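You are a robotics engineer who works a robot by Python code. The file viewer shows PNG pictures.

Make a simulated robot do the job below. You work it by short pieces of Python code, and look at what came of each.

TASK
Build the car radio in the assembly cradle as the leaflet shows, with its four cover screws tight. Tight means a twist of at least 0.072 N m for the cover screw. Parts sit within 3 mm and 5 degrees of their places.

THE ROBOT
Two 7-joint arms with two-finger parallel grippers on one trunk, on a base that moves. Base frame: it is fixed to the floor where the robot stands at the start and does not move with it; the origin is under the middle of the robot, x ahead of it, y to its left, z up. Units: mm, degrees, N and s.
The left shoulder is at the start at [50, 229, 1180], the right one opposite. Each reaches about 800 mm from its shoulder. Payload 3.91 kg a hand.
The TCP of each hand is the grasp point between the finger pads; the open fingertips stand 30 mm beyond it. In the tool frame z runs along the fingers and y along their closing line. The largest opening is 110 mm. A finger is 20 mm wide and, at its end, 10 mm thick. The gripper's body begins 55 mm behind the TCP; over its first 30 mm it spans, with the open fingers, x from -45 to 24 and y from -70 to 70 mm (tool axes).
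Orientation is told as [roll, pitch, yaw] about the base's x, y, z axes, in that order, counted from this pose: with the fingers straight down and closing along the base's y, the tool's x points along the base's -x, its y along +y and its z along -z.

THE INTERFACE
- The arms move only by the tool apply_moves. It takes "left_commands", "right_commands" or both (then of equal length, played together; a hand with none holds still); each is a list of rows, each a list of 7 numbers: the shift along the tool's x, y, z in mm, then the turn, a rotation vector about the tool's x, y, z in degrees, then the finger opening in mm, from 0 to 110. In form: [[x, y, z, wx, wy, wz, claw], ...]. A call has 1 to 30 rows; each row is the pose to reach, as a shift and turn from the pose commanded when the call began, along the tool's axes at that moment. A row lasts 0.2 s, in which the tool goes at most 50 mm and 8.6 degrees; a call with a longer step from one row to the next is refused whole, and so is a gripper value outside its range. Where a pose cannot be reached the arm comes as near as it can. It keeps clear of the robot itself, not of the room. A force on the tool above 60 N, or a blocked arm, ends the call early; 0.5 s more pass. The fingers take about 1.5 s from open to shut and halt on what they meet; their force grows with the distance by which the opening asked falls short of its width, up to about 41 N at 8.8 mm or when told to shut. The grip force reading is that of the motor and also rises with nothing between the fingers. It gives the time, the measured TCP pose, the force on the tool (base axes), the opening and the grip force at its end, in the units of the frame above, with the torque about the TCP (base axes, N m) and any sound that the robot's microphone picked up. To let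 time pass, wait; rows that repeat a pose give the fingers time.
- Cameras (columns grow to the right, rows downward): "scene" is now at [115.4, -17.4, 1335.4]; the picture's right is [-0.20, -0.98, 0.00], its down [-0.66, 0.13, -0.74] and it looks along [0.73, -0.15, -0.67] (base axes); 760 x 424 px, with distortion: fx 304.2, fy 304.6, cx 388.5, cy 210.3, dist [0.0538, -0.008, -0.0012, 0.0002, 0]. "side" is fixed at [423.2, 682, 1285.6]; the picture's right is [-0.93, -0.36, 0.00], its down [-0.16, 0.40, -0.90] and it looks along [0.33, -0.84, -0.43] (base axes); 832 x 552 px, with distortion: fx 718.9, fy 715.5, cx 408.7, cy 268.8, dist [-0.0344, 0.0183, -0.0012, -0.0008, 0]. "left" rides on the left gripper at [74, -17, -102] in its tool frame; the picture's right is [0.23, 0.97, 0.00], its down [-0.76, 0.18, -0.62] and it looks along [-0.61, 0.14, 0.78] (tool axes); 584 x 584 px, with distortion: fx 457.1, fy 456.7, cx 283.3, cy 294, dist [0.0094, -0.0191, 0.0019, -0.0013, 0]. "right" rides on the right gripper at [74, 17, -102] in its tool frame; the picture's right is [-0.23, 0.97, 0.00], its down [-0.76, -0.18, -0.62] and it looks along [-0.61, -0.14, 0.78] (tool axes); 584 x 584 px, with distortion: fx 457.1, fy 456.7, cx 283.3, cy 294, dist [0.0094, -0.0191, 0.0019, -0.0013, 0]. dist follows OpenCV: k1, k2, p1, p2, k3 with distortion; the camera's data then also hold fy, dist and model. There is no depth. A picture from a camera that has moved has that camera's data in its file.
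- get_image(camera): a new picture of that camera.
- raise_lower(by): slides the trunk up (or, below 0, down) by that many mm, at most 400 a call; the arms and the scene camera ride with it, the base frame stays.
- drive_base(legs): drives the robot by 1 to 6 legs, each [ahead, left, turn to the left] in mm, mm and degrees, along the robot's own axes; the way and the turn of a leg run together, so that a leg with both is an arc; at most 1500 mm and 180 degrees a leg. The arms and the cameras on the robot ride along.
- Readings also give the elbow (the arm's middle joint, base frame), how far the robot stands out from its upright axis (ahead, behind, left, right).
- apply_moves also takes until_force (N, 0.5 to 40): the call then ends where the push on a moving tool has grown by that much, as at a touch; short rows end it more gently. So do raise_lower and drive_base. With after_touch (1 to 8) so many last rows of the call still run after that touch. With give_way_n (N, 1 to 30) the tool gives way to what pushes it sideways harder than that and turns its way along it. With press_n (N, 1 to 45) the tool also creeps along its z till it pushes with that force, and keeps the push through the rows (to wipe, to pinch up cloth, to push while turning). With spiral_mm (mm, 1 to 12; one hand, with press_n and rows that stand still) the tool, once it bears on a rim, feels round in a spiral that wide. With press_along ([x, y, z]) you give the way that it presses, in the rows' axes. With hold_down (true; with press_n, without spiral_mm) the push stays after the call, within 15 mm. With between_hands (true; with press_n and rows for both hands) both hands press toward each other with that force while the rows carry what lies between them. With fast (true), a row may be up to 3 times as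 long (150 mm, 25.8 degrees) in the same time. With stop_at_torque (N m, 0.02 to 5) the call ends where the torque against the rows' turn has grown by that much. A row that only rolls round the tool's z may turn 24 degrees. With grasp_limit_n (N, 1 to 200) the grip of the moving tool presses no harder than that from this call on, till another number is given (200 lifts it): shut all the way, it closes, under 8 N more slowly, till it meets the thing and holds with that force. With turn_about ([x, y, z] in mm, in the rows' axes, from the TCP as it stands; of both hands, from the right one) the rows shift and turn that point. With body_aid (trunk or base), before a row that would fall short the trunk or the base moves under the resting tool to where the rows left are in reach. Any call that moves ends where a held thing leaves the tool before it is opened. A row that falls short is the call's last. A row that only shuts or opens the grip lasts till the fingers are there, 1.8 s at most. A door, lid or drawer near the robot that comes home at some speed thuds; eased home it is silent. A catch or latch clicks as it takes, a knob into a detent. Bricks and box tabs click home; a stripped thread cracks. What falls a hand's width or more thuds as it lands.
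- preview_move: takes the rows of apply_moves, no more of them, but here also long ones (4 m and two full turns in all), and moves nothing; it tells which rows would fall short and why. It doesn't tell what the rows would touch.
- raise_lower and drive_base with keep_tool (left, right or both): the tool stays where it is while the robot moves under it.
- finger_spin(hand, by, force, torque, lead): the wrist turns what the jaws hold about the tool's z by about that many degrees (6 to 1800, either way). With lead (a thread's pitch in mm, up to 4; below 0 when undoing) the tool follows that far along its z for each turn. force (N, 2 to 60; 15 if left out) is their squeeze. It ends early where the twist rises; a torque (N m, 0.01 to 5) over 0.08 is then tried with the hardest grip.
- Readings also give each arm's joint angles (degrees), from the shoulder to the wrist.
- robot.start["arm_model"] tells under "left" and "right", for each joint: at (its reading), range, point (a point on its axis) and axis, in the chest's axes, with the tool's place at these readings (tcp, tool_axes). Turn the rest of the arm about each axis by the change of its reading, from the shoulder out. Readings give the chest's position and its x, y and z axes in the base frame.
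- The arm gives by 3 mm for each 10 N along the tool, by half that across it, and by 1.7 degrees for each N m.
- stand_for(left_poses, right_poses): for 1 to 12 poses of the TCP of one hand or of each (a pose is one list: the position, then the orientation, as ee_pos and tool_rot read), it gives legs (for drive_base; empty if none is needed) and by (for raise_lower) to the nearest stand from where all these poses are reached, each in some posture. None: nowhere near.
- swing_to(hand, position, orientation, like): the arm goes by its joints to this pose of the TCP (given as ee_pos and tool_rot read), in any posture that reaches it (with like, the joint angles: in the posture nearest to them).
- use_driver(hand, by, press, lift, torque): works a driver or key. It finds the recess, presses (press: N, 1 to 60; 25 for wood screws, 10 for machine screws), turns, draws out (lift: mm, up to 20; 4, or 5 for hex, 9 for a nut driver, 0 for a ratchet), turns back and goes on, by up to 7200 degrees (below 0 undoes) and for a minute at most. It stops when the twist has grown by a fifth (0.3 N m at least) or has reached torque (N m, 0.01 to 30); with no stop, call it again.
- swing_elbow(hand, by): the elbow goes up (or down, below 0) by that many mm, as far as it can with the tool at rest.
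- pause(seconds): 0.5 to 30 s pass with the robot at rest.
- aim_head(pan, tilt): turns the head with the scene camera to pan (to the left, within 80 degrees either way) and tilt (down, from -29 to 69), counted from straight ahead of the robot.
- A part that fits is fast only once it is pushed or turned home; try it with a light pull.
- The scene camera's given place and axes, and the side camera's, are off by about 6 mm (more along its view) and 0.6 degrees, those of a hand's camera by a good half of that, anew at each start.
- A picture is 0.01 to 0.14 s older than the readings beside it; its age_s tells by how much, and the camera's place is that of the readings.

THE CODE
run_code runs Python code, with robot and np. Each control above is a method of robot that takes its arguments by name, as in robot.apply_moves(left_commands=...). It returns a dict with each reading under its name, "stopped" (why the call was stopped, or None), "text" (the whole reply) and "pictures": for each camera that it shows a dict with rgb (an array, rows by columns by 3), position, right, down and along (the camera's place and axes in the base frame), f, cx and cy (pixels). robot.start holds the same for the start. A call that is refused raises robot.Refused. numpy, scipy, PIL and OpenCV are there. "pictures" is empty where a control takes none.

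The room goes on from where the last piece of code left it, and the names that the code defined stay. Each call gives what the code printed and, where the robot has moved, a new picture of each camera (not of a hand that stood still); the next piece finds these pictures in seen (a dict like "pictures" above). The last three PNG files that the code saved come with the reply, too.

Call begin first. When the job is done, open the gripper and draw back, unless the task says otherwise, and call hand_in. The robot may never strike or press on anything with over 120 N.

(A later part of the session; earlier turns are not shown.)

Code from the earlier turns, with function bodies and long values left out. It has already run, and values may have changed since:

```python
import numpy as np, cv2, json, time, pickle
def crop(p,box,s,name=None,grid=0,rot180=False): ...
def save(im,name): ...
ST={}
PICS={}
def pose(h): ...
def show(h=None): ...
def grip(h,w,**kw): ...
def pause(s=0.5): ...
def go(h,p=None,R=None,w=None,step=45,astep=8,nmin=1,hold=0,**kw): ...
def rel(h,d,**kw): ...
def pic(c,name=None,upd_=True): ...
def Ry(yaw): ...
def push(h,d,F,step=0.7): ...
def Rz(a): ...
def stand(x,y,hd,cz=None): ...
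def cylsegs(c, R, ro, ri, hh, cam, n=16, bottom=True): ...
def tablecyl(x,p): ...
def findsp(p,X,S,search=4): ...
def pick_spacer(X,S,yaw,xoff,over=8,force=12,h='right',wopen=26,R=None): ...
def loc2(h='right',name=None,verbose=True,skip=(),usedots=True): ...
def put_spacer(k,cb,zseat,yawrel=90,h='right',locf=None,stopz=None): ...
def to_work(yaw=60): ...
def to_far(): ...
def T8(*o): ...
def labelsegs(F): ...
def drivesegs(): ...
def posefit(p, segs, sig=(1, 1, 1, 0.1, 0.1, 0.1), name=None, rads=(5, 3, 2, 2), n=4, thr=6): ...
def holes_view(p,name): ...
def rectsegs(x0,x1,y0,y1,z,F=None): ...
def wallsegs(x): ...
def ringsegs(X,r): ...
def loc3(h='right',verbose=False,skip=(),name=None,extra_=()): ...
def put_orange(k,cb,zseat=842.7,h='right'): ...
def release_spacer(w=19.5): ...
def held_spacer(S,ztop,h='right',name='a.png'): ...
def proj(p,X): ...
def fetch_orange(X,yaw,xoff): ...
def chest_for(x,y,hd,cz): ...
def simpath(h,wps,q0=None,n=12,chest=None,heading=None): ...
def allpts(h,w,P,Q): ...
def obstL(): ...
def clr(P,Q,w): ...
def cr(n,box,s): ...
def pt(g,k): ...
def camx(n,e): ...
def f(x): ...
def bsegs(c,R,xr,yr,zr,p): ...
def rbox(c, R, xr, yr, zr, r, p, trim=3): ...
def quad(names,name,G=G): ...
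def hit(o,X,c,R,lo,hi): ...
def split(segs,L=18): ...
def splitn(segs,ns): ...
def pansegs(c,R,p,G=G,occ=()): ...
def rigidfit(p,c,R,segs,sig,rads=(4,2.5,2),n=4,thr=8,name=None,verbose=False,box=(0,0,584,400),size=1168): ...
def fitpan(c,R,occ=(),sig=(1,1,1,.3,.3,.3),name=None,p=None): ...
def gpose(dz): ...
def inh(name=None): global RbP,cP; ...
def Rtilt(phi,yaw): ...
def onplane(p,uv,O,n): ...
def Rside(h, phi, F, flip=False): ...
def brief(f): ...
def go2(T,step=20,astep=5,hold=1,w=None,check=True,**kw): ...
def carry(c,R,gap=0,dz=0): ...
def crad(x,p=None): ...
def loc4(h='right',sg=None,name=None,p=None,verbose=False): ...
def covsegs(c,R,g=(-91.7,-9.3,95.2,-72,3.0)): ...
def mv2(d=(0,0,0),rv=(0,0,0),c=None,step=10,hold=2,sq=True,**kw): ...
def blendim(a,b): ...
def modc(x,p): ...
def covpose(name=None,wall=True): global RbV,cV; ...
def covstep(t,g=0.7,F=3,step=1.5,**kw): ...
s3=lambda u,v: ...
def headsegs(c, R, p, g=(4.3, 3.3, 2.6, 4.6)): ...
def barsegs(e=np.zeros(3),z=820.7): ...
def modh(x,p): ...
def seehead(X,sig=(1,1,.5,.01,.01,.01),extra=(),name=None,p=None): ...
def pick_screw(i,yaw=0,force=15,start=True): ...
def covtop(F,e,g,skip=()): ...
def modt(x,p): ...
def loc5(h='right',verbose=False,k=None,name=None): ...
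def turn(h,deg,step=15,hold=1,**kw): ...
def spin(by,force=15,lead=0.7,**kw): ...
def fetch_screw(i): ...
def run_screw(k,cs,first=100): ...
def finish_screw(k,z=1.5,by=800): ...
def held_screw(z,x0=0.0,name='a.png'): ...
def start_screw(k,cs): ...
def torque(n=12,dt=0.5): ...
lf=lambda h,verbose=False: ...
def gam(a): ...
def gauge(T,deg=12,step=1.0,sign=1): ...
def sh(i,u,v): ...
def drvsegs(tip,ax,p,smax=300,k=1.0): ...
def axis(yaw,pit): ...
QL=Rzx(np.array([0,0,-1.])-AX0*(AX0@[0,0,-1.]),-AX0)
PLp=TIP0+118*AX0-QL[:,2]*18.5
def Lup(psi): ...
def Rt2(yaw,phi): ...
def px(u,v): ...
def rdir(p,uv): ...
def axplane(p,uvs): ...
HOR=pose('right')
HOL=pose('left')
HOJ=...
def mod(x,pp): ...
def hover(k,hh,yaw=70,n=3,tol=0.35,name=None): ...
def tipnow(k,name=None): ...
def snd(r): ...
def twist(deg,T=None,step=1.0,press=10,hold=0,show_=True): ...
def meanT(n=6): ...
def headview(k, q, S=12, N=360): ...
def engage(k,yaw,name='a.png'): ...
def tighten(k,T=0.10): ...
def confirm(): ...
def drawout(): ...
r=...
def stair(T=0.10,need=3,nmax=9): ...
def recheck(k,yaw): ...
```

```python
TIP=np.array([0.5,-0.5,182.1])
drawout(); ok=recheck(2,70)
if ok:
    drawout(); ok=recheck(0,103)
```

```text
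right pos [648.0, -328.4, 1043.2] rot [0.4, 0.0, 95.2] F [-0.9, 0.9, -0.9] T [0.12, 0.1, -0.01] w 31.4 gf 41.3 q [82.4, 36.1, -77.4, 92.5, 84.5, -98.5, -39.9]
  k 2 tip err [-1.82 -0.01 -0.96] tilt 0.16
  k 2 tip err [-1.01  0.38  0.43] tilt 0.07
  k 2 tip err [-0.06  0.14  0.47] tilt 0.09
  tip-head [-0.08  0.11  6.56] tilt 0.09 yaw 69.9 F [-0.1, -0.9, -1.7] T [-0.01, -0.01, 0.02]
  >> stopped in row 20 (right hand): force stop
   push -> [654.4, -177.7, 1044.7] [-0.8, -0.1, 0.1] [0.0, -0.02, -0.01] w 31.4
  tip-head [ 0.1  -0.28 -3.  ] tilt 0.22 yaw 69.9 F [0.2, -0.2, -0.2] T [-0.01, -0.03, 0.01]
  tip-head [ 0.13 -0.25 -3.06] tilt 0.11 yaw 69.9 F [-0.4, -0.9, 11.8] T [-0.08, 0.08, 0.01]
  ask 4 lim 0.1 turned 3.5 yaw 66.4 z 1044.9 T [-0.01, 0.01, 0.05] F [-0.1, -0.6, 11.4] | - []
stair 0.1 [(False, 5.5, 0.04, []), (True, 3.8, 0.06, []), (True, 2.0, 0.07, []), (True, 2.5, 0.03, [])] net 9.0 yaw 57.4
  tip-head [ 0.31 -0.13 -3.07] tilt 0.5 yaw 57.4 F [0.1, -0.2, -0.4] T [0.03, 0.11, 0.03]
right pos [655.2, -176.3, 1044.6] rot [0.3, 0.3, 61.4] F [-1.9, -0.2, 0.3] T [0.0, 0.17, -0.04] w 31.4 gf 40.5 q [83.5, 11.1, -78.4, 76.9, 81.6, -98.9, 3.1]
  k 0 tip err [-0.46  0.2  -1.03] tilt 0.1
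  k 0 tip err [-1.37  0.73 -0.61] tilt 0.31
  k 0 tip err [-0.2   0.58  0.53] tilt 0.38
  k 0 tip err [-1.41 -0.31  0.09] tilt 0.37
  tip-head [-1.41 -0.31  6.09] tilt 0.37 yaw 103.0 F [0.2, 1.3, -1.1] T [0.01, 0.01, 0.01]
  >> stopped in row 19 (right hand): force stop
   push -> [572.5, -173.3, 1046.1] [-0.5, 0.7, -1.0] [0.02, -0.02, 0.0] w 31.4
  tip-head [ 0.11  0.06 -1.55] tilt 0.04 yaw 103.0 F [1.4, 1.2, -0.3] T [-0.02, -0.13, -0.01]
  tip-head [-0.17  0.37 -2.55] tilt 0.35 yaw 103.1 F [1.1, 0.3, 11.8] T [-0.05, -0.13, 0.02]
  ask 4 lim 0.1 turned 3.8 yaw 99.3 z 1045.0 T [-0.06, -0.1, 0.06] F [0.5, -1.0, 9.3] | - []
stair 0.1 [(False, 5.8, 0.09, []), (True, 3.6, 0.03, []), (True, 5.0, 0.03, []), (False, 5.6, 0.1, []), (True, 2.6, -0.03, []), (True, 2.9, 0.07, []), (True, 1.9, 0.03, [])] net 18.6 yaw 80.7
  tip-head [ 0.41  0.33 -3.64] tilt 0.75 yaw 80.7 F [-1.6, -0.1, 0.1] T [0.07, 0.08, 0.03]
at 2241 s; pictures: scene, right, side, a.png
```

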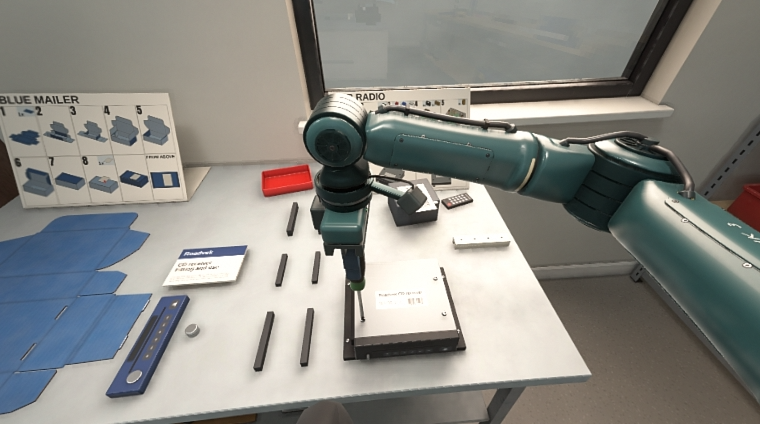

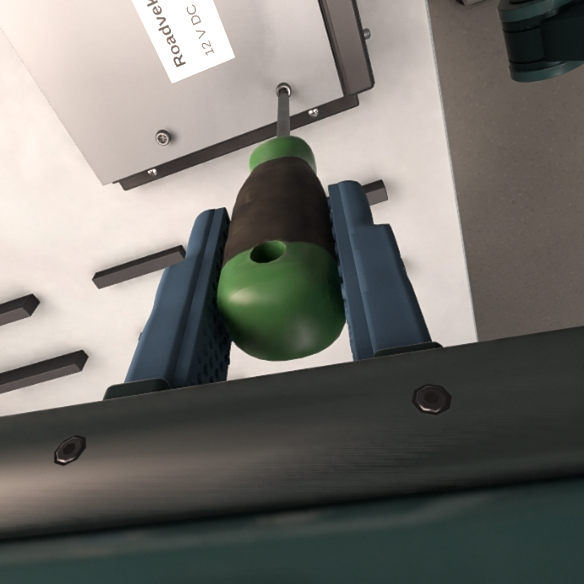

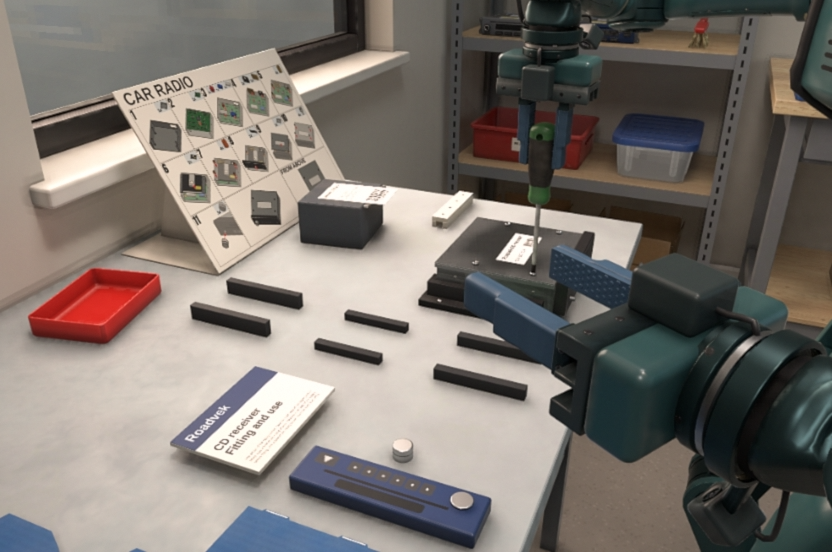

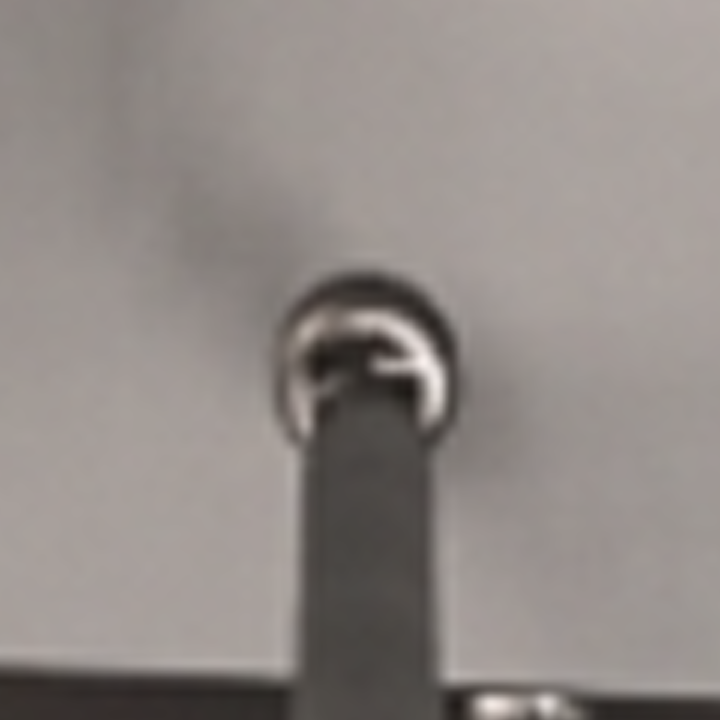

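```python
drawout()
go('right',np.array([640,-200,1112.]),Ry(100),step=25)
print(HOJ,HOR,HOL,PLp,QL)
stand(148,-358,-11.8,1211)
show('right'); show('left')
print(simpath('right',[pose('right'),HOR]))
print(simpath('left',[pose('left'),(HOL[0]-HOL[1][:,2]*160,HOL[1]),HOL]))
```

```text
right pos [574.2, -171.0, 1043.3] rot [-0.1, 0.9, 84.8] F [-1.0, -0.6, -0.2] T [0.01, 0.0, 0.01] w 31.4 gf 41.2 q [82.3, 15.1, -79.0, 96.9, 83.6, -100.6, -4.2]
([93.5, -3.0, -82.2, 51.7, 87.5, -98.6, -70.6], [66.3, 45.4, -92.5, 94.2, -141.0, -21.0, -149.2], [148.2, -358.0, -11.8], [149.6, -357.9, 1209.5]) (array([ 690.5, -434.3, 1082.9]), array([[ 0.4 , -0.92, -0.  ],
       [-0.92, -0.4 , -0.01],
       [ 0.01,  0.01, -1.  ]])) (array([ 687.3, -415.8, 1019.6]), array([[-0.  ,  0.97,  0.26],
       [-0.01,  0.26, -0.97],
       [-1.  , -0.  ,  0.01]])) [ 625.49 -475.36  833.33] [[-0.97  0.23  0.05]
 [ 0.23  0.97 -0.01]
 [-0.06  0.   -1.  ]]
base [148.9, -352.6, -11.8] chest [147.4, -350.6, 1212.4]
right pos [617.5, -485.5, 1098.9] rot [-0.1, 0.1, 87.9] F [-0.9, 0.1, -1.2] T [0.03, 0.0, -0.02] w 31.4 gf 40.6 q [91.1, 15.9, -77.6, 82.7, 89.4, -102.8, -33.1]
left pos [561.8, 66.2, 1088.5] rot [104.8, -89.5, -150.5] F [-0.1, 0.0, -0.8] T [0.01, -0.02, 0.01] w 55.4 gf 0.0 q [63.5, 118.0, -101.4, 104.5, -148.8, -59.0, -134.6]
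(array([ 92.,  -2., -81.,  52.,  86., -99., -71.]), np.float64(0.0), 12, array([ 458., -618., 1229.]))
(array([  65.,   44.,  -91.,   93., -142.,  -20., -148.]), np.float64(0.0), 14, array([ 495.,   15., 1113.]))
at 2249 s; pictures: scene, right, left, side
```

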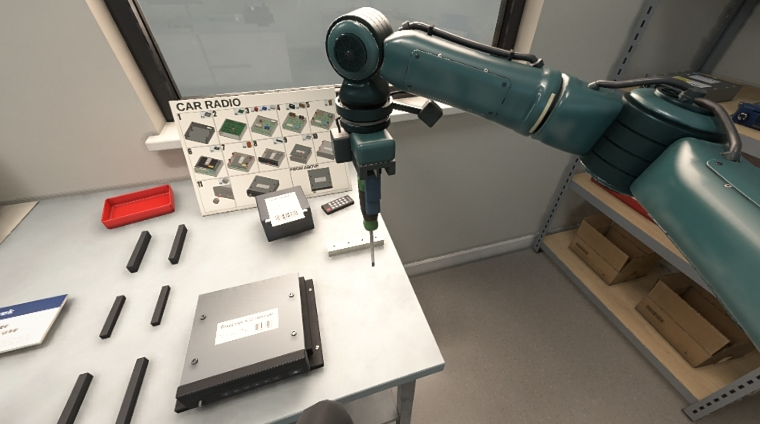

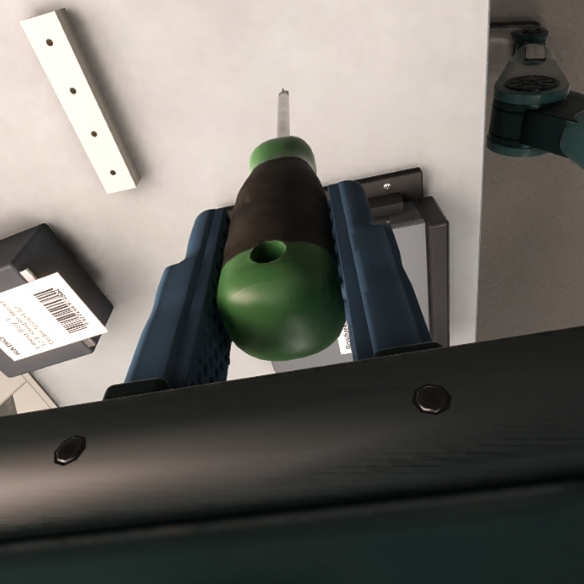

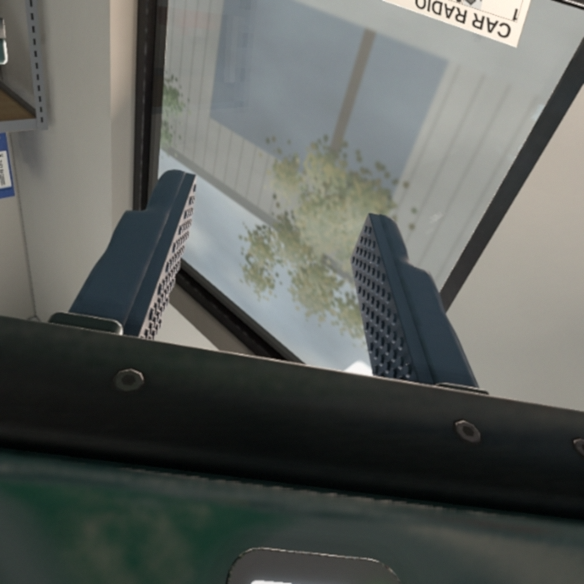

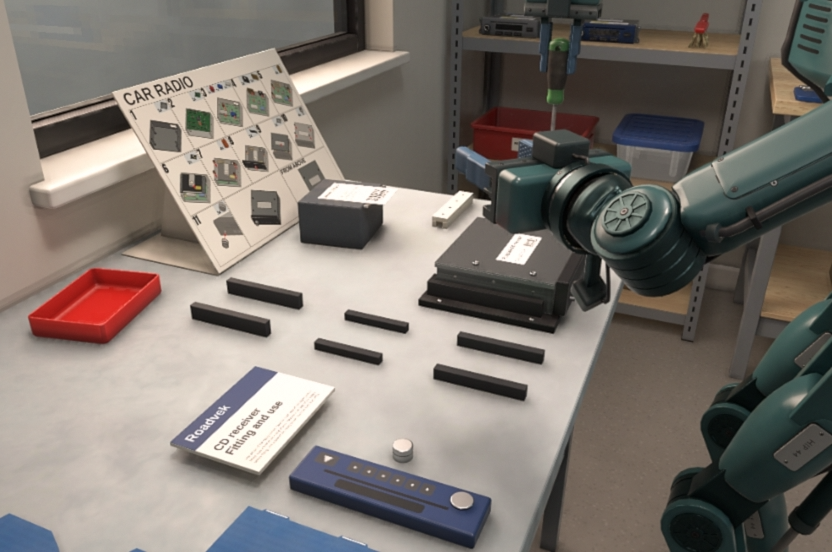

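```python
go('right',HOR[0],HOR[1],step=20); pause(0.5); show('right')
go('left',HOL[0]-HOL[1][:,2]*160,HOL[1],w=50,step=30)
go('left',HOL[0]-HOL[1][:,2]*55,HOL[1],step=15); pause(0.5); show('left')
p=pic('right','hb1'); crop(p,(120,50,460,390),3,name='a.png')
```

```text
right pos [689.3, -435.5, 1082.4] rot [0.4, 0.6, 113.5] F [0.0, 0.7, -0.6] T [-0.02, -0.01, 0.01] w 31.4 gf 40.9 q [92.0, -2.1, -80.0, 52.9, 85.2, -99.7, -70.8]
left pos [673.3, -363.3, 1018.1] rot [-162.9, -89.8, 88.0] F [-0.4, 0.7, -0.2] T [-0.01, -0.02, 0.0] w 50.8 gf 0.1 q [64.2, 53.5, -91.7, 99.0, -145.8, -23.9, -145.9]
at 2257 s; pictures: scene, right, left, side, a.png
```

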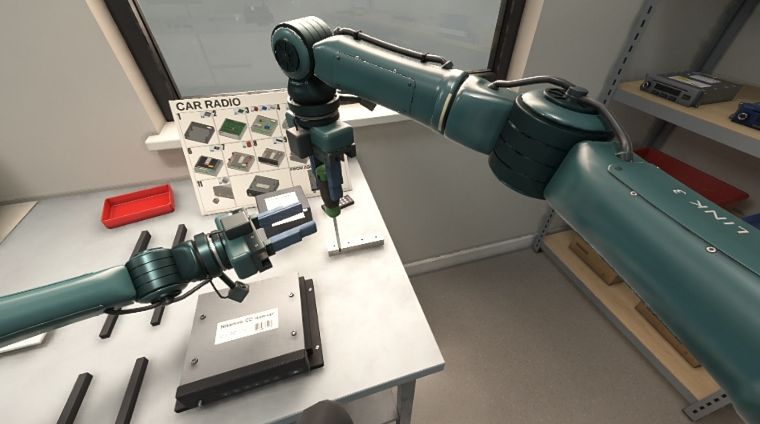

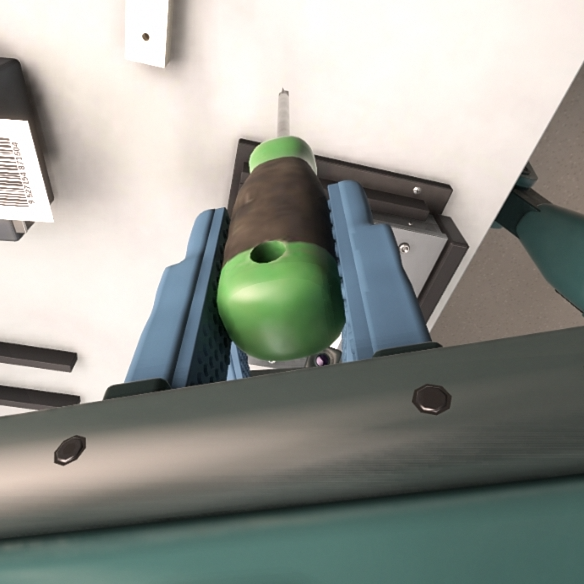

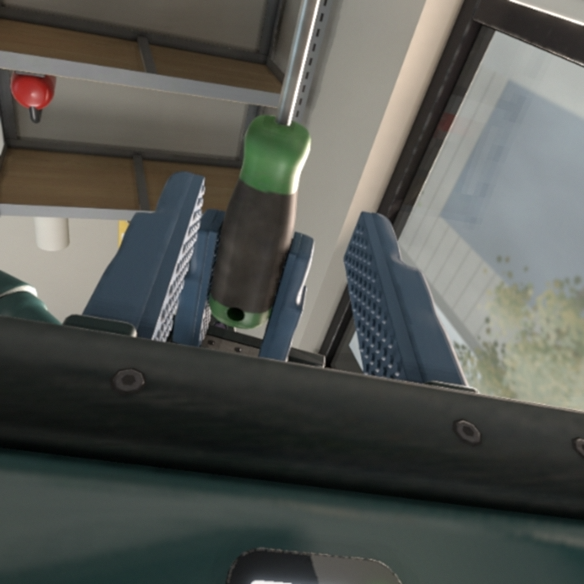

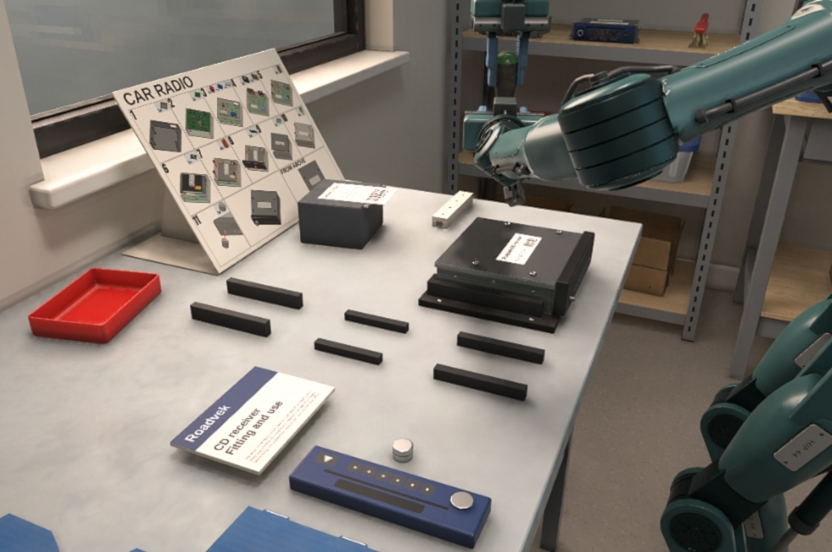

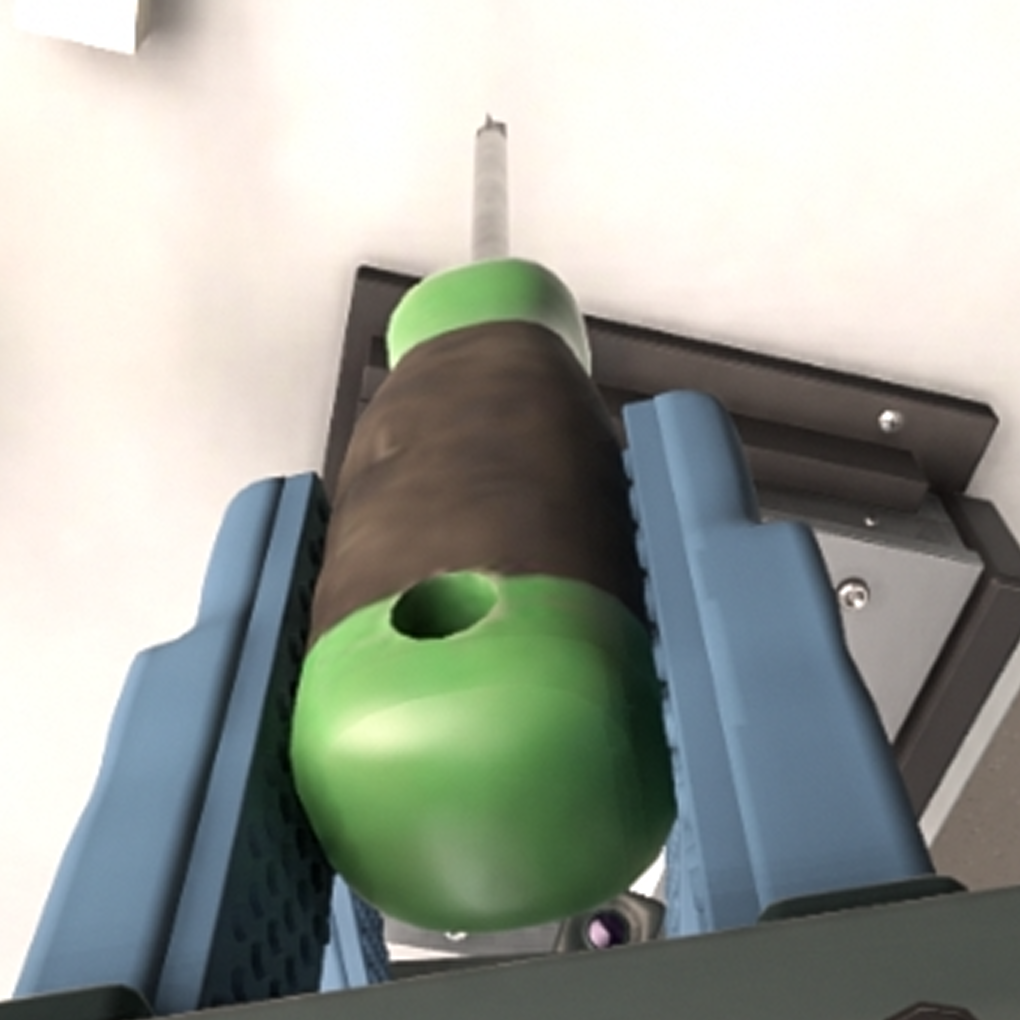

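```python
turn('right',7,step=4)
r=go('left',HOL[0],HOL[1],step=5,until_force=4); print(r['stopped']); pause(0.5)
show('left'); show('right')
p=pic('right','hb2'); crop(p,(120,50,460,390),3,name='a.png')
```

```text
right pos [689.6, -435.1, 1082.5] rot [0.3, 0.5, 106.7] F [0.0, -0.3, -0.6] T [-0.01, 0.08, 0.01] w 31.4 gf 41.6 q [91.9, -2.2, -79.6, 52.6, 84.8, -99.9, -64.2]
None
left pos [686.5, -415.5, 1019.9] rot [-129.1, -89.4, 54.5] F [-0.8, -0.9, -0.5] T [0.02, 0.0, 0.03] w 50.8 gf 0.1 q [63.7, 44.4, -89.0, 93.5, -144.4, -19.5, -146.9]
right pos [689.8, -435.1, 1082.1] rot [0.3, 0.5, 106.7] F [0.5, -0.6, -0.6] T [0.02, 0.01, 0.0] w 31.4 gf 41.3 q [91.9, -2.2, -79.6, 52.6, 84.8, -99.9, -64.2]
at 2261 s; pictures: scene, right, left, side, a.png
```

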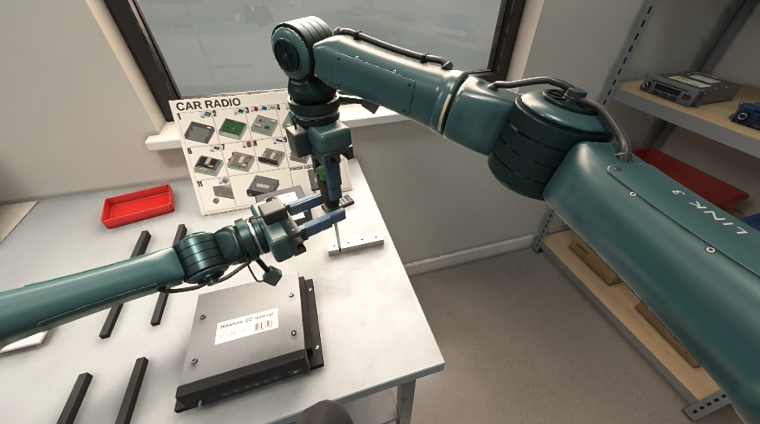

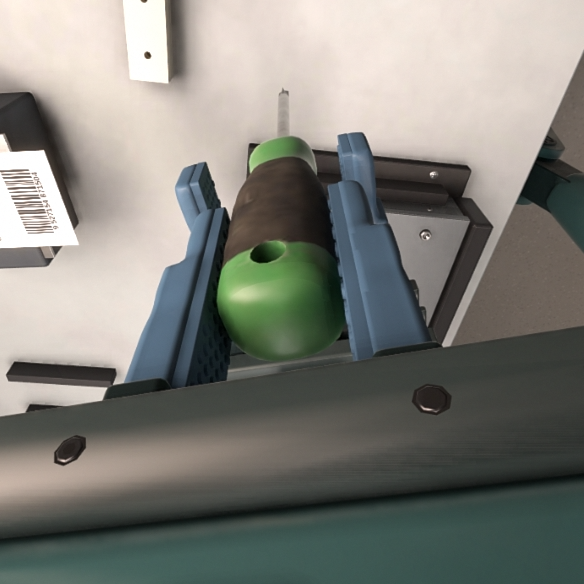

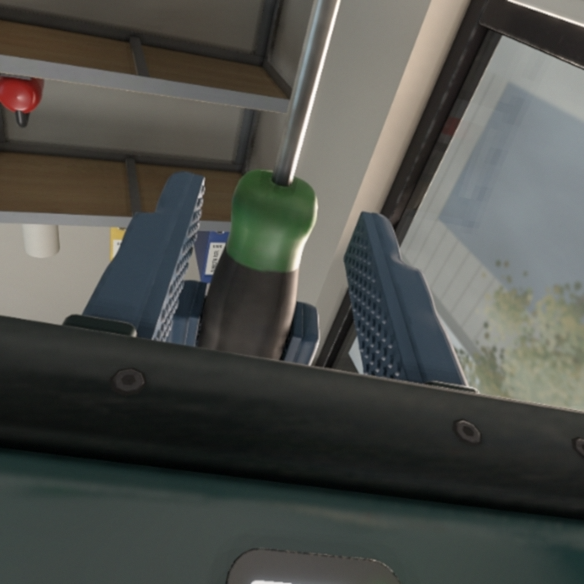

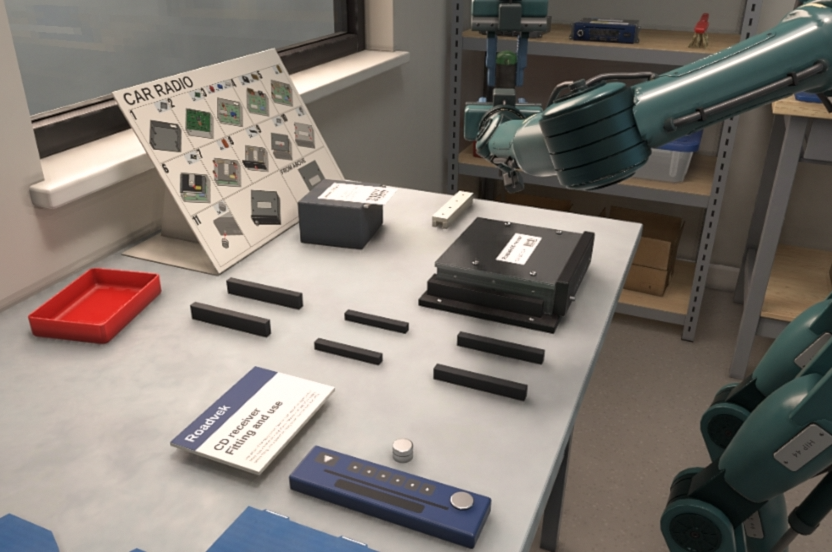

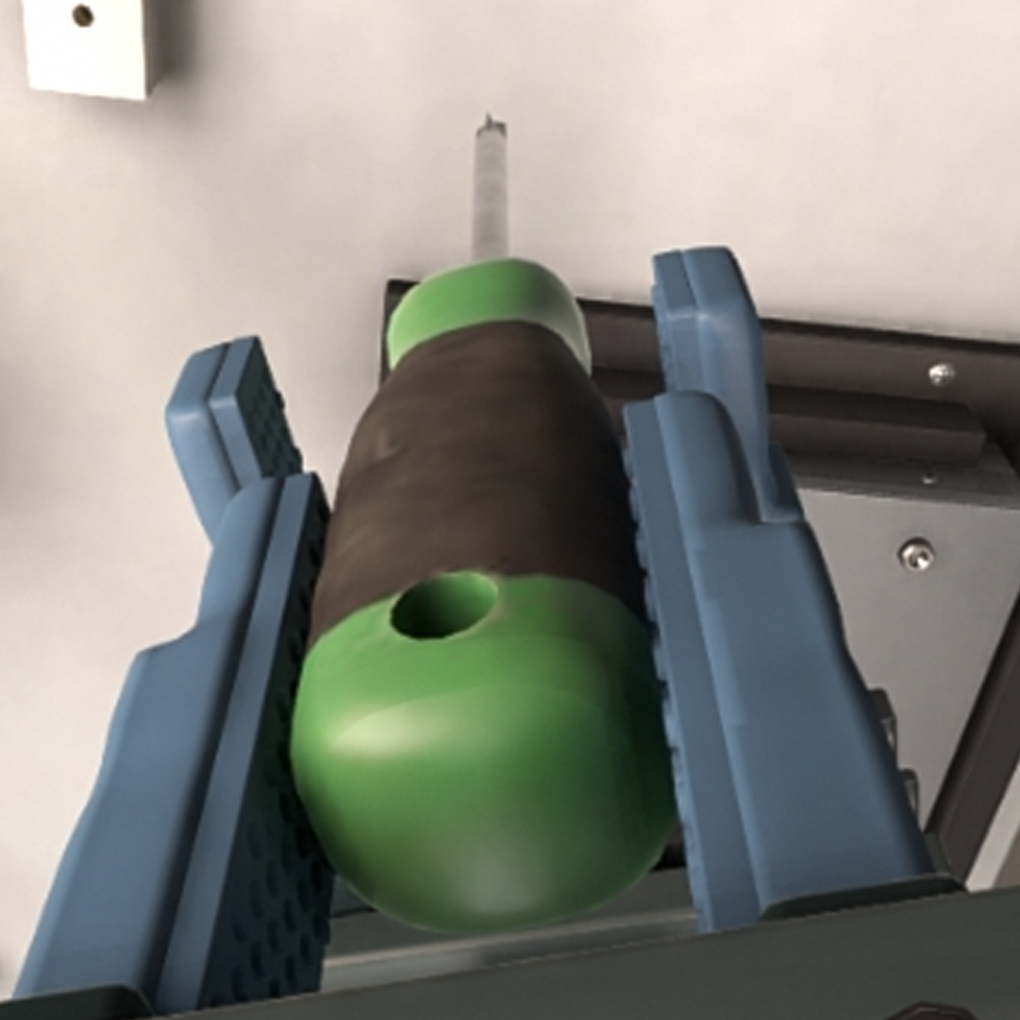

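```python
Pl,Ql=pose('left')
rel('left',Ql@np.array([0,-2.3,0])); pause(0.5)
grip('left',0,grasp_limit_n=32); pause(0.6); show('left'); show('right')
p=pic('left','hb3l'); save(np.hstack([PICS['ho1l']['rgb'][100:400,150:450],p['rgb'][100:400,150:450]]),'a.png')
if 23<ST['left_width']<29 and ST['left_gripper_force']>25:
    grip('right',50); pause(0.5); show('left')
    go('right',pose('right')[0]+np.array([0,0.6,70]),step=10); show('right')
```

```text
left pos [684.4, -416.0, 1019.4] rot [-127.5, -89.5, 52.8] F [-0.7, 0.2, 0.4] T [-0.01, 0.02, 0.03] w 25.7 gf 29.2 q [63.3, 44.6, -88.6, 94.3, -144.3, -19.0, -147.4]
right pos [688.7, -435.3, 1080.9] rot [0.3, 0.5, 106.7] F [1.2, 0.7, -0.8] T [-0.02, -0.04, -0.04] w 31.4 gf 40.9 q [91.9, -2.2, -79.6, 52.6, 84.8, -99.8, -64.2]
left pos [684.6, -415.8, 1019.8] rot [-127.1, -89.4, 52.4] F [-0.2, 0.2, -0.2] T [0.03, 0.0, -0.02] w 25.7 gf 28.6 q [63.4, 44.7, -88.7, 94.3, -144.3, -19.0, -147.3]
right pos [688.7, -433.6, 1151.3] rot [0.3, 0.5, 106.7] F [-0.3, -0.5, 0.0] T [0.0, -0.02, 0.0] w 50.2 gf 0.0 q [98.5, -5.1, -75.7, 46.4, 86.4, -106.1, -66.7]
at 2267 s; pictures: scene, right, left, side, a.png
```

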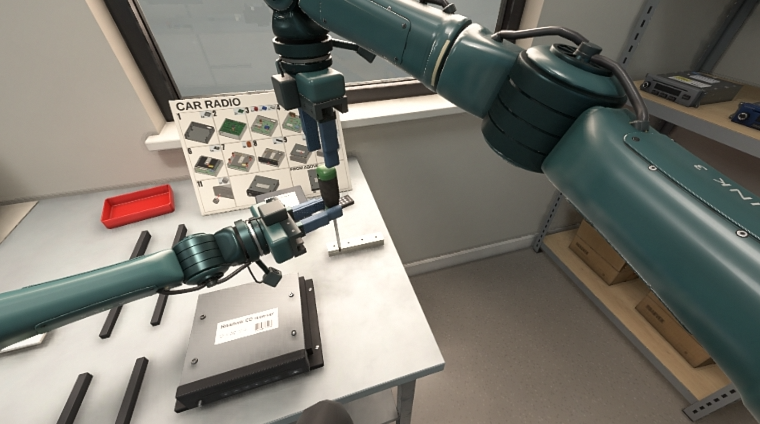

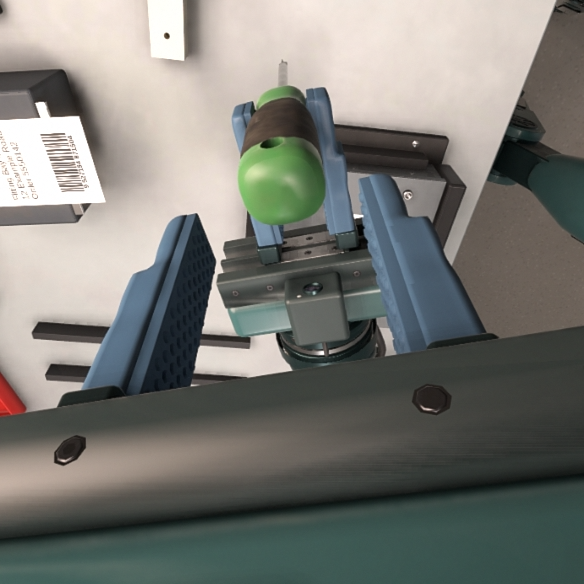

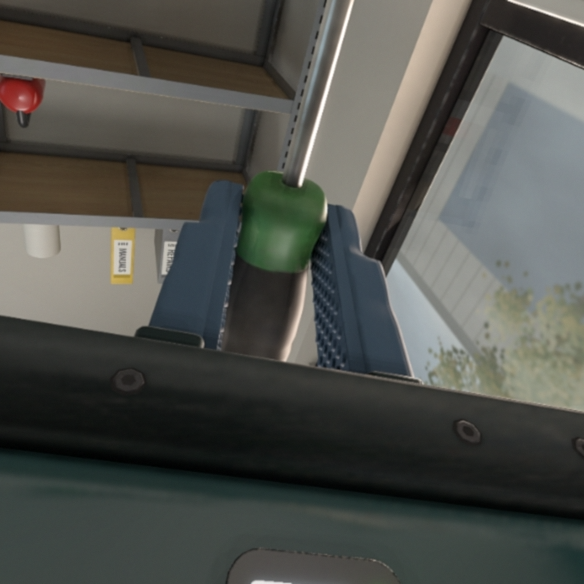

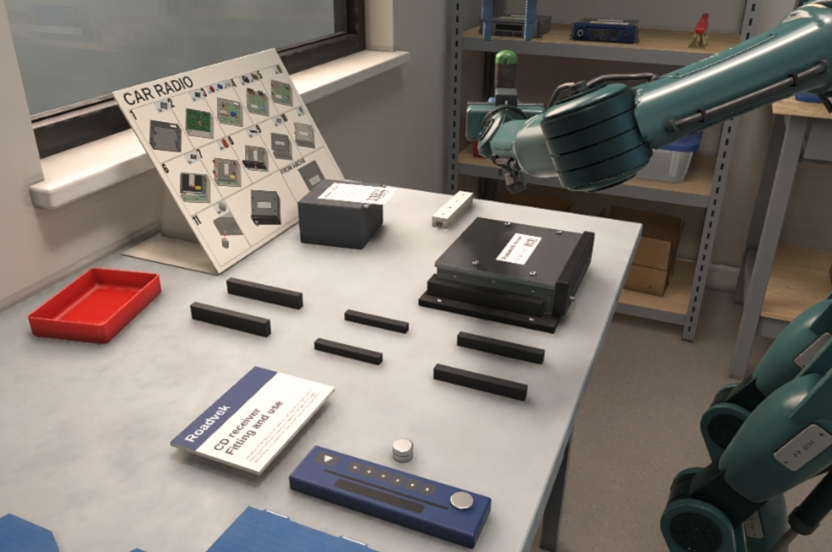

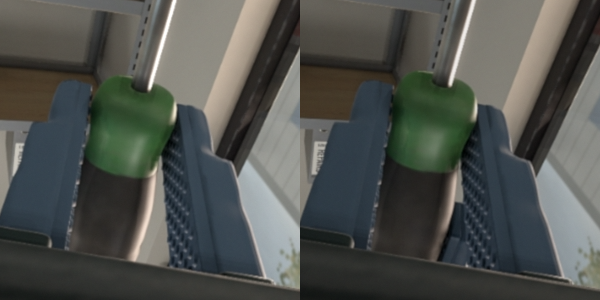

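```python
print(simpath('right',[pose('right'),(np.array([520,-740,1150.]),Ry(30))]))
go('right',np.array([520,-740,1150.]),Ry(30),step=35); show('right')
names=list(PICS)[-60:]
for n in names:
    p=PICS[n]
    if 'tcp' in p and p['tcp'] is not None: print(n,np.round(p['tcp']),end='; ')
print()
for st in ((148,-353,-11.8),(150,-420,-12),(170,-480,-12),(190,-520,-10),(150,-600,0),(150,-400,-30)):
  for cz in (1212,1130):
    ch=chest_for(*st,cz)
    q0=np.array(ST['left_joint angles'])
    # start pose rides with the base
    b=ST['robot x, y, heading']; Rb=Rz(st[2]-b[2]); P0,Q0=pose('left'); P0n=Rb@(P0-np.array([b[0],b[1],0]))+np.array([st[0],st[1],cz-1212]); 
    print(st,cz,simpath('left',[(P0n,Rb@Q0),(PLp+[0,0,150],QL),(PLp,QL)],q0=q0,chest=ch,heading=st[2]))
```

```text
(array([  94.,   58.,  -72.,  100.,   96., -111.,    2.]), np.float64(0.0), 4, array([ 272., -870., 1230.]))
right pos [520.1, -740.3, 1150.3] rot [-0.3, 0.1, 30.2] F [-1.0, -0.4, 0.4] T [0.05, 0.0, 0.01] w 50.2 gf 0.1 q [102.1, 58.8, -82.1, 100.2, 99.5, -106.8, 1.0]
d5b [699. -28. 961.]; dr_a [ 597. -244. 1000.]; dr_b [ 603. -285.  990.]; dr_c [ 627. -258.  990.]; all_or [ 556. -253.  977.]; lp0 [955. 198. 881.]; pn0 [ 665.  -26. 1046.]; pn1 [ 692.    6. 1059.]; pn2 [ 654.  -49. 1045.]; pn3 [ 686.  -44. 1046.]; pn4 [ 724.  -52. 1010.]; pn5 [ 755.   19. 1020.]; pan_a [ 552. -285.  946.]; pan_b [ 538. -205.  944.]; cv0 [ 895.  -42. 1017.]; cv1 [ 949.  -89. 1009.]; cv2 [896. -96. 907.]; cv3 [893.  14. 909.]; cv4 [861.  25. 876.]; cv5 [ 859. -111.  874.]; ref0 [ 613. -356.  927.]; ref0L [ 620. -149.  925.]; ref1 [ 602. -356.  903.]; ref1L [ 610. -146.  904.]; ref2 [ 614. -356.  886.]; ref2L [ 622. -150.  888.]; ref3 [ 626. -337.  936.]; ref4 [ 580. -362.  950.]; ref5 [ 644. -362.  949.]; cv6 [ 925. -149.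  859.]; cv7 [ 928. -141.  839.]; top0 [ 608. -289.  934.]; top1 [ 612. -166.  936.]; sc0 [ 777. -490.  910.]; sc1 [ 782. -473.  905.]; sc2 [ 786. -519.  891.]; sd0 [ 630. -530.  993.]; sd1 [ 645. -487.  973.]; sc3 [ 757. -491.  873.]; sc_held [ 739. -420.  919.]; sd2 [ 587. -503.  939.]; sd3 [ 681. -517.  944.]; sd4 [ 589. -494.  959.]; dl0 [ 626. -476.  833.]; dl1 [ 626. -474. 1019.]; hd1 [ 598. -472. 1121.]; hd0 [ 710. -530. 1120.]; hd2 [ 692. -433. 1149.]; ho1 [ 690. -434. 1119.]; ho1l [ 686. -417. 1019.]; ho2 [ 691. -435. 1083.]; ho3 [ 692. -435. 1083.]; ho4 [ 692. -435. 1083.]; hv [ 571. -174. 1053.]; tn [ 574. -171. 1044.]; hb1 [ 690. -435. 1082.]; hb2 [ 690. -435. 1082.]; hb3l [ 684. -416. 1019.]; 
(148, -353, -11.8) 1212 (array([  65.,    4.,  -88.,   65., -116.,   79., -119.]), np.float64(0.0), 21, array([ 518., -194., 1081.]))
(148, -353, -11.8) 1130 (array([  75.,    7.,  -88.,   73., -107.,   85., -114.]), np.float64(0.0), 16, array([ 539., -183., 1049.]))
(150, -420, -12) 1212 (array([  66.,   17.,  -90.,   80., -115.,   78., -116.]), np.float64(0.0), 22, array([ 530., -192., 1088.]))
(150, -420, -12) 1130 (array([  76.,   19.,  -91.,   87., -106.,   83., -113.]), np.float64(0.0), 18, array([ 547., -182., 1058.]))
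(170, -480, -12) 1212 (array([  65.,   29.,  -92.,   93., -116.,   77., -114.]), np.float64(0.0), 23, array([ 542., -190., 1093.]))
(170, -480, -12) 1130 (array([  76.,   31.,  -92.,  100., -106.,   82., -111.]), np.float64(0.0), 19, array([ 557., -181., 1064.]))
(190, -520, -10) 1212 (array([  65.,   34.,  -93.,  100., -117.,   76., -113.]), np.float64(0.0), 23, array([ 544., -190., 1097.]))
(190, -520, -10) 1130 (array([  77.,   36.,  -94.,  107., -107.,   81., -111.]), np.float64(0.0), 19, array([ 557., -181., 1068.]))
(150, -600, 0) 1212 (array([  77.,   29., -106.,   87., -104.,   65., -130.]), np.float64(0.0), 24, array([ 471., -238., 1142.]))
(150, -600, 0) 1130 (array([  88.,   31., -107.,   95.,  -96.,   70., -128.]), np.float64(0.0), 25, array([ 473., -225., 1115.]))
(150, -400, -30) 1212 (array([  57.,   39.,  -81.,   96., -120.,   80., -106.]), np.float64(0.0), 18, array([ 583., -179., 1077.]))
(150, -400, -30) 1130 (array([  68.,   42.,  -82.,  103., -110.,   87., -102.]), np.float64(0.0), 12, array([ 601., -173., 1042.]))
at 2270 s; pictures: scene, right, side
```

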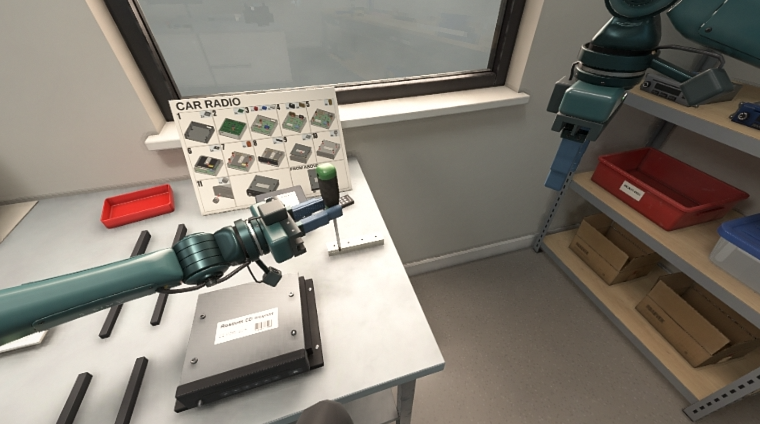

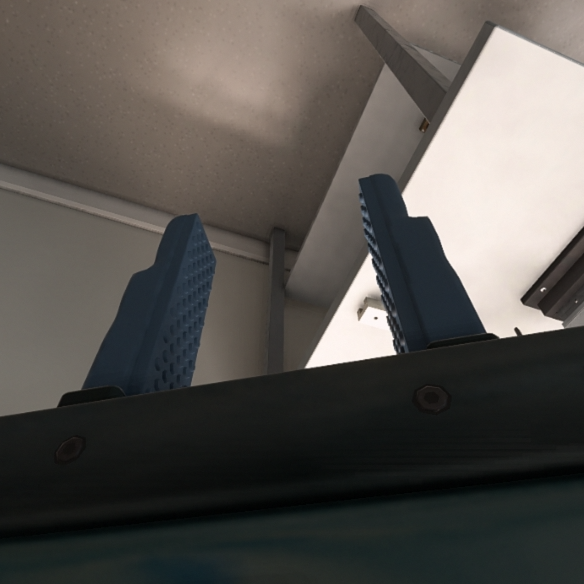

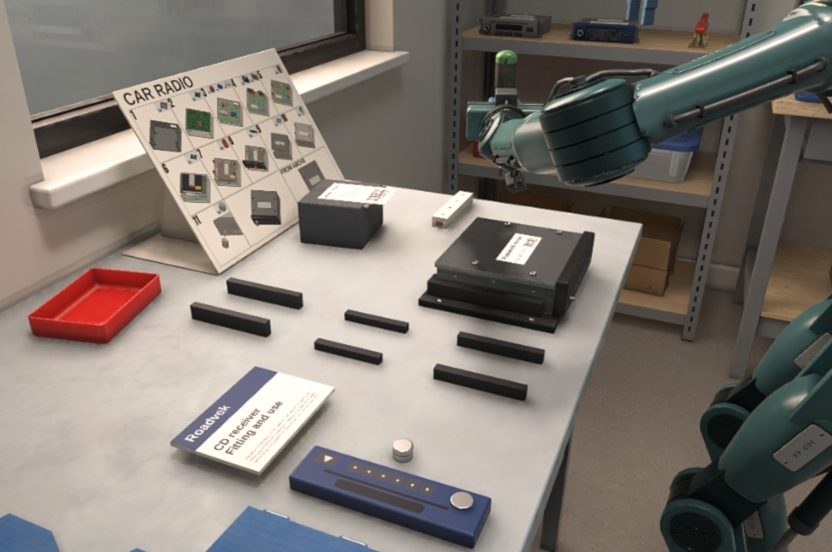

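```python
go('left',PLp+[0,0,186],QL,step=20,astep=6); show('left')
go('left',PLp+[0,0,22],QL,step=20); pause(0.5); show('left')
p=pic('left','lay1'); save(np.hstack([PICS['dl0']['rgb'][:420],p['rgb'][:420]]),'a.png')
```

```text
left pos [624.8, -475.6, 1020.7] rot [0.1, -3.2, -13.5] F [0.2, -0.2, -0.3] T [-0.02, -0.01, 0.0] w 25.6 gf 29.0 q [80.3, 7.0, -76.5, 78.1, -105.2, 98.6, -113.1]
left pos [624.8, -475.3, 854.6] rot [0.1, -3.2, -13.5] F [-0.9, 0.4, -0.9] T [0.02, -0.01, 0.0] w 25.6 gf 28.9 q [66.0, 5.1, -85.4, 68.7, -116.1, 82.1, -117.2]
at 2277 s; pictures: scene, left, side, a.png
```

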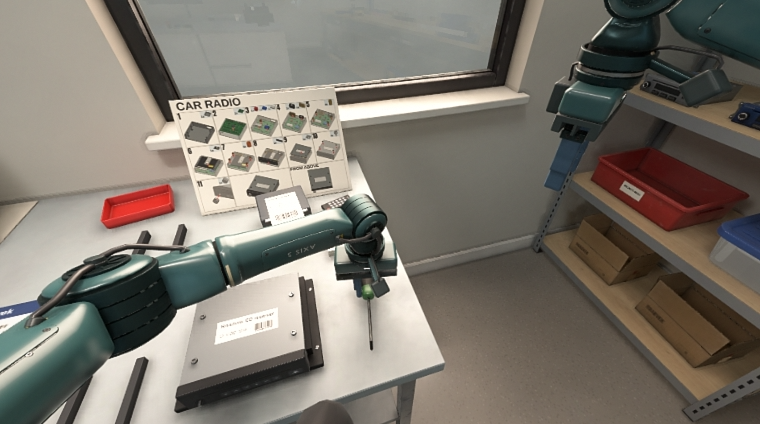

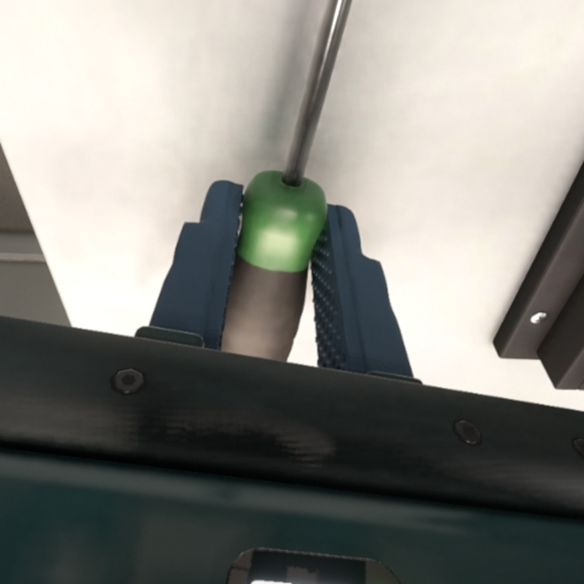

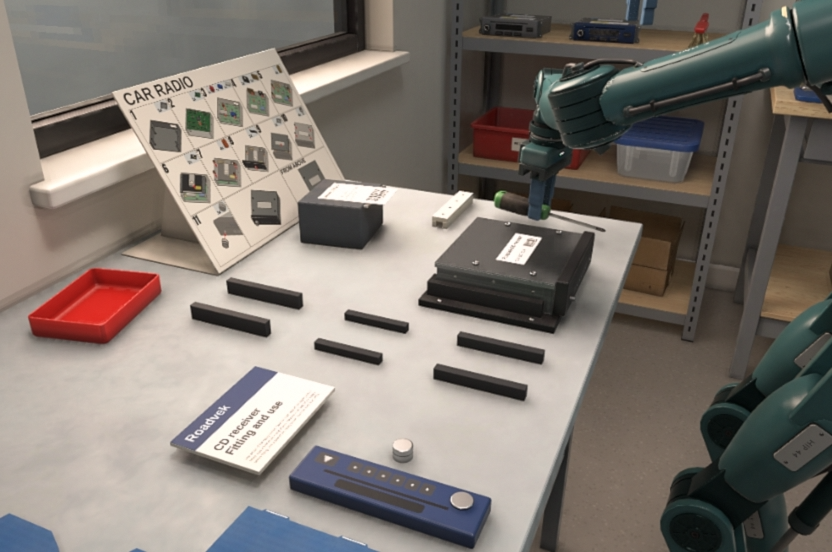

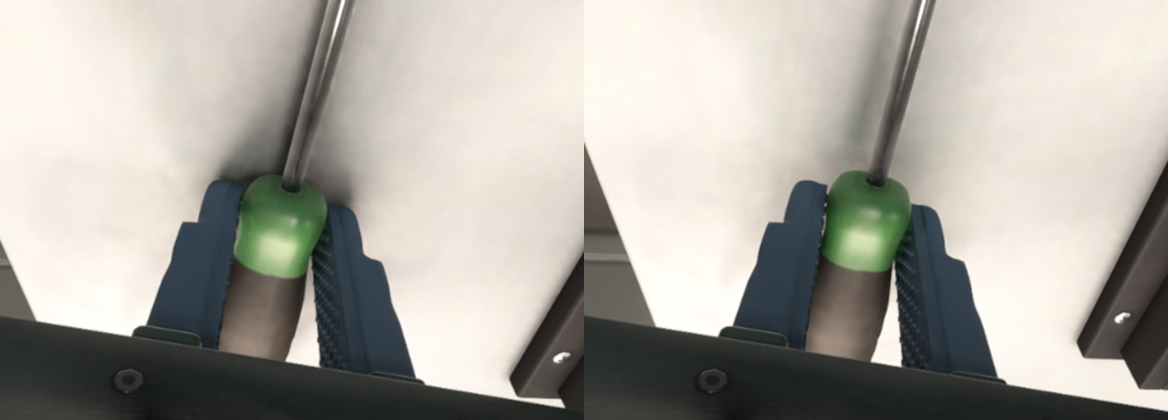

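```python
go('left',PLp+[0,0,7],QL,step=8); pause(0.5)
push('left',np.array([0,0,-10.]),2.5,step=0.7); pause(0.5); show('left')
if ST['left_ee_pos'][2]<838:
    grip('left',33); pause(0.5); grip('left',52); pause(0.5)
    p=pic('left','lay2')
    go('left',pose('left')[0]+[0,0,40],step=8); go('left',PLp+[0,0,170],QL,step=25); pause(0.5)
    p3=pic('left','lay3'); save(np.hstack([p['rgb'][:420],p3['rgb'][:420]]),'a.png')
```

```text
>> stopped in row 13 (left hand): force stop
   push -> [626.2, -474.8, 833.9] [-0.4, 0.4, 0.9] [0.0, -0.02, -0.01] w 25.6
left pos [626.2, -474.8, 833.9] rot [0.1, -3.2, -13.5] F [0.9, -0.5, 0.3] T [-0.03, 0.0, -0.02] w 25.6 gf 28.4 q [64.4, 4.2, -86.5, 65.9, -117.0, 79.6, -118.3]
at 2289 s; pictures: scene, left, side, a.png
```

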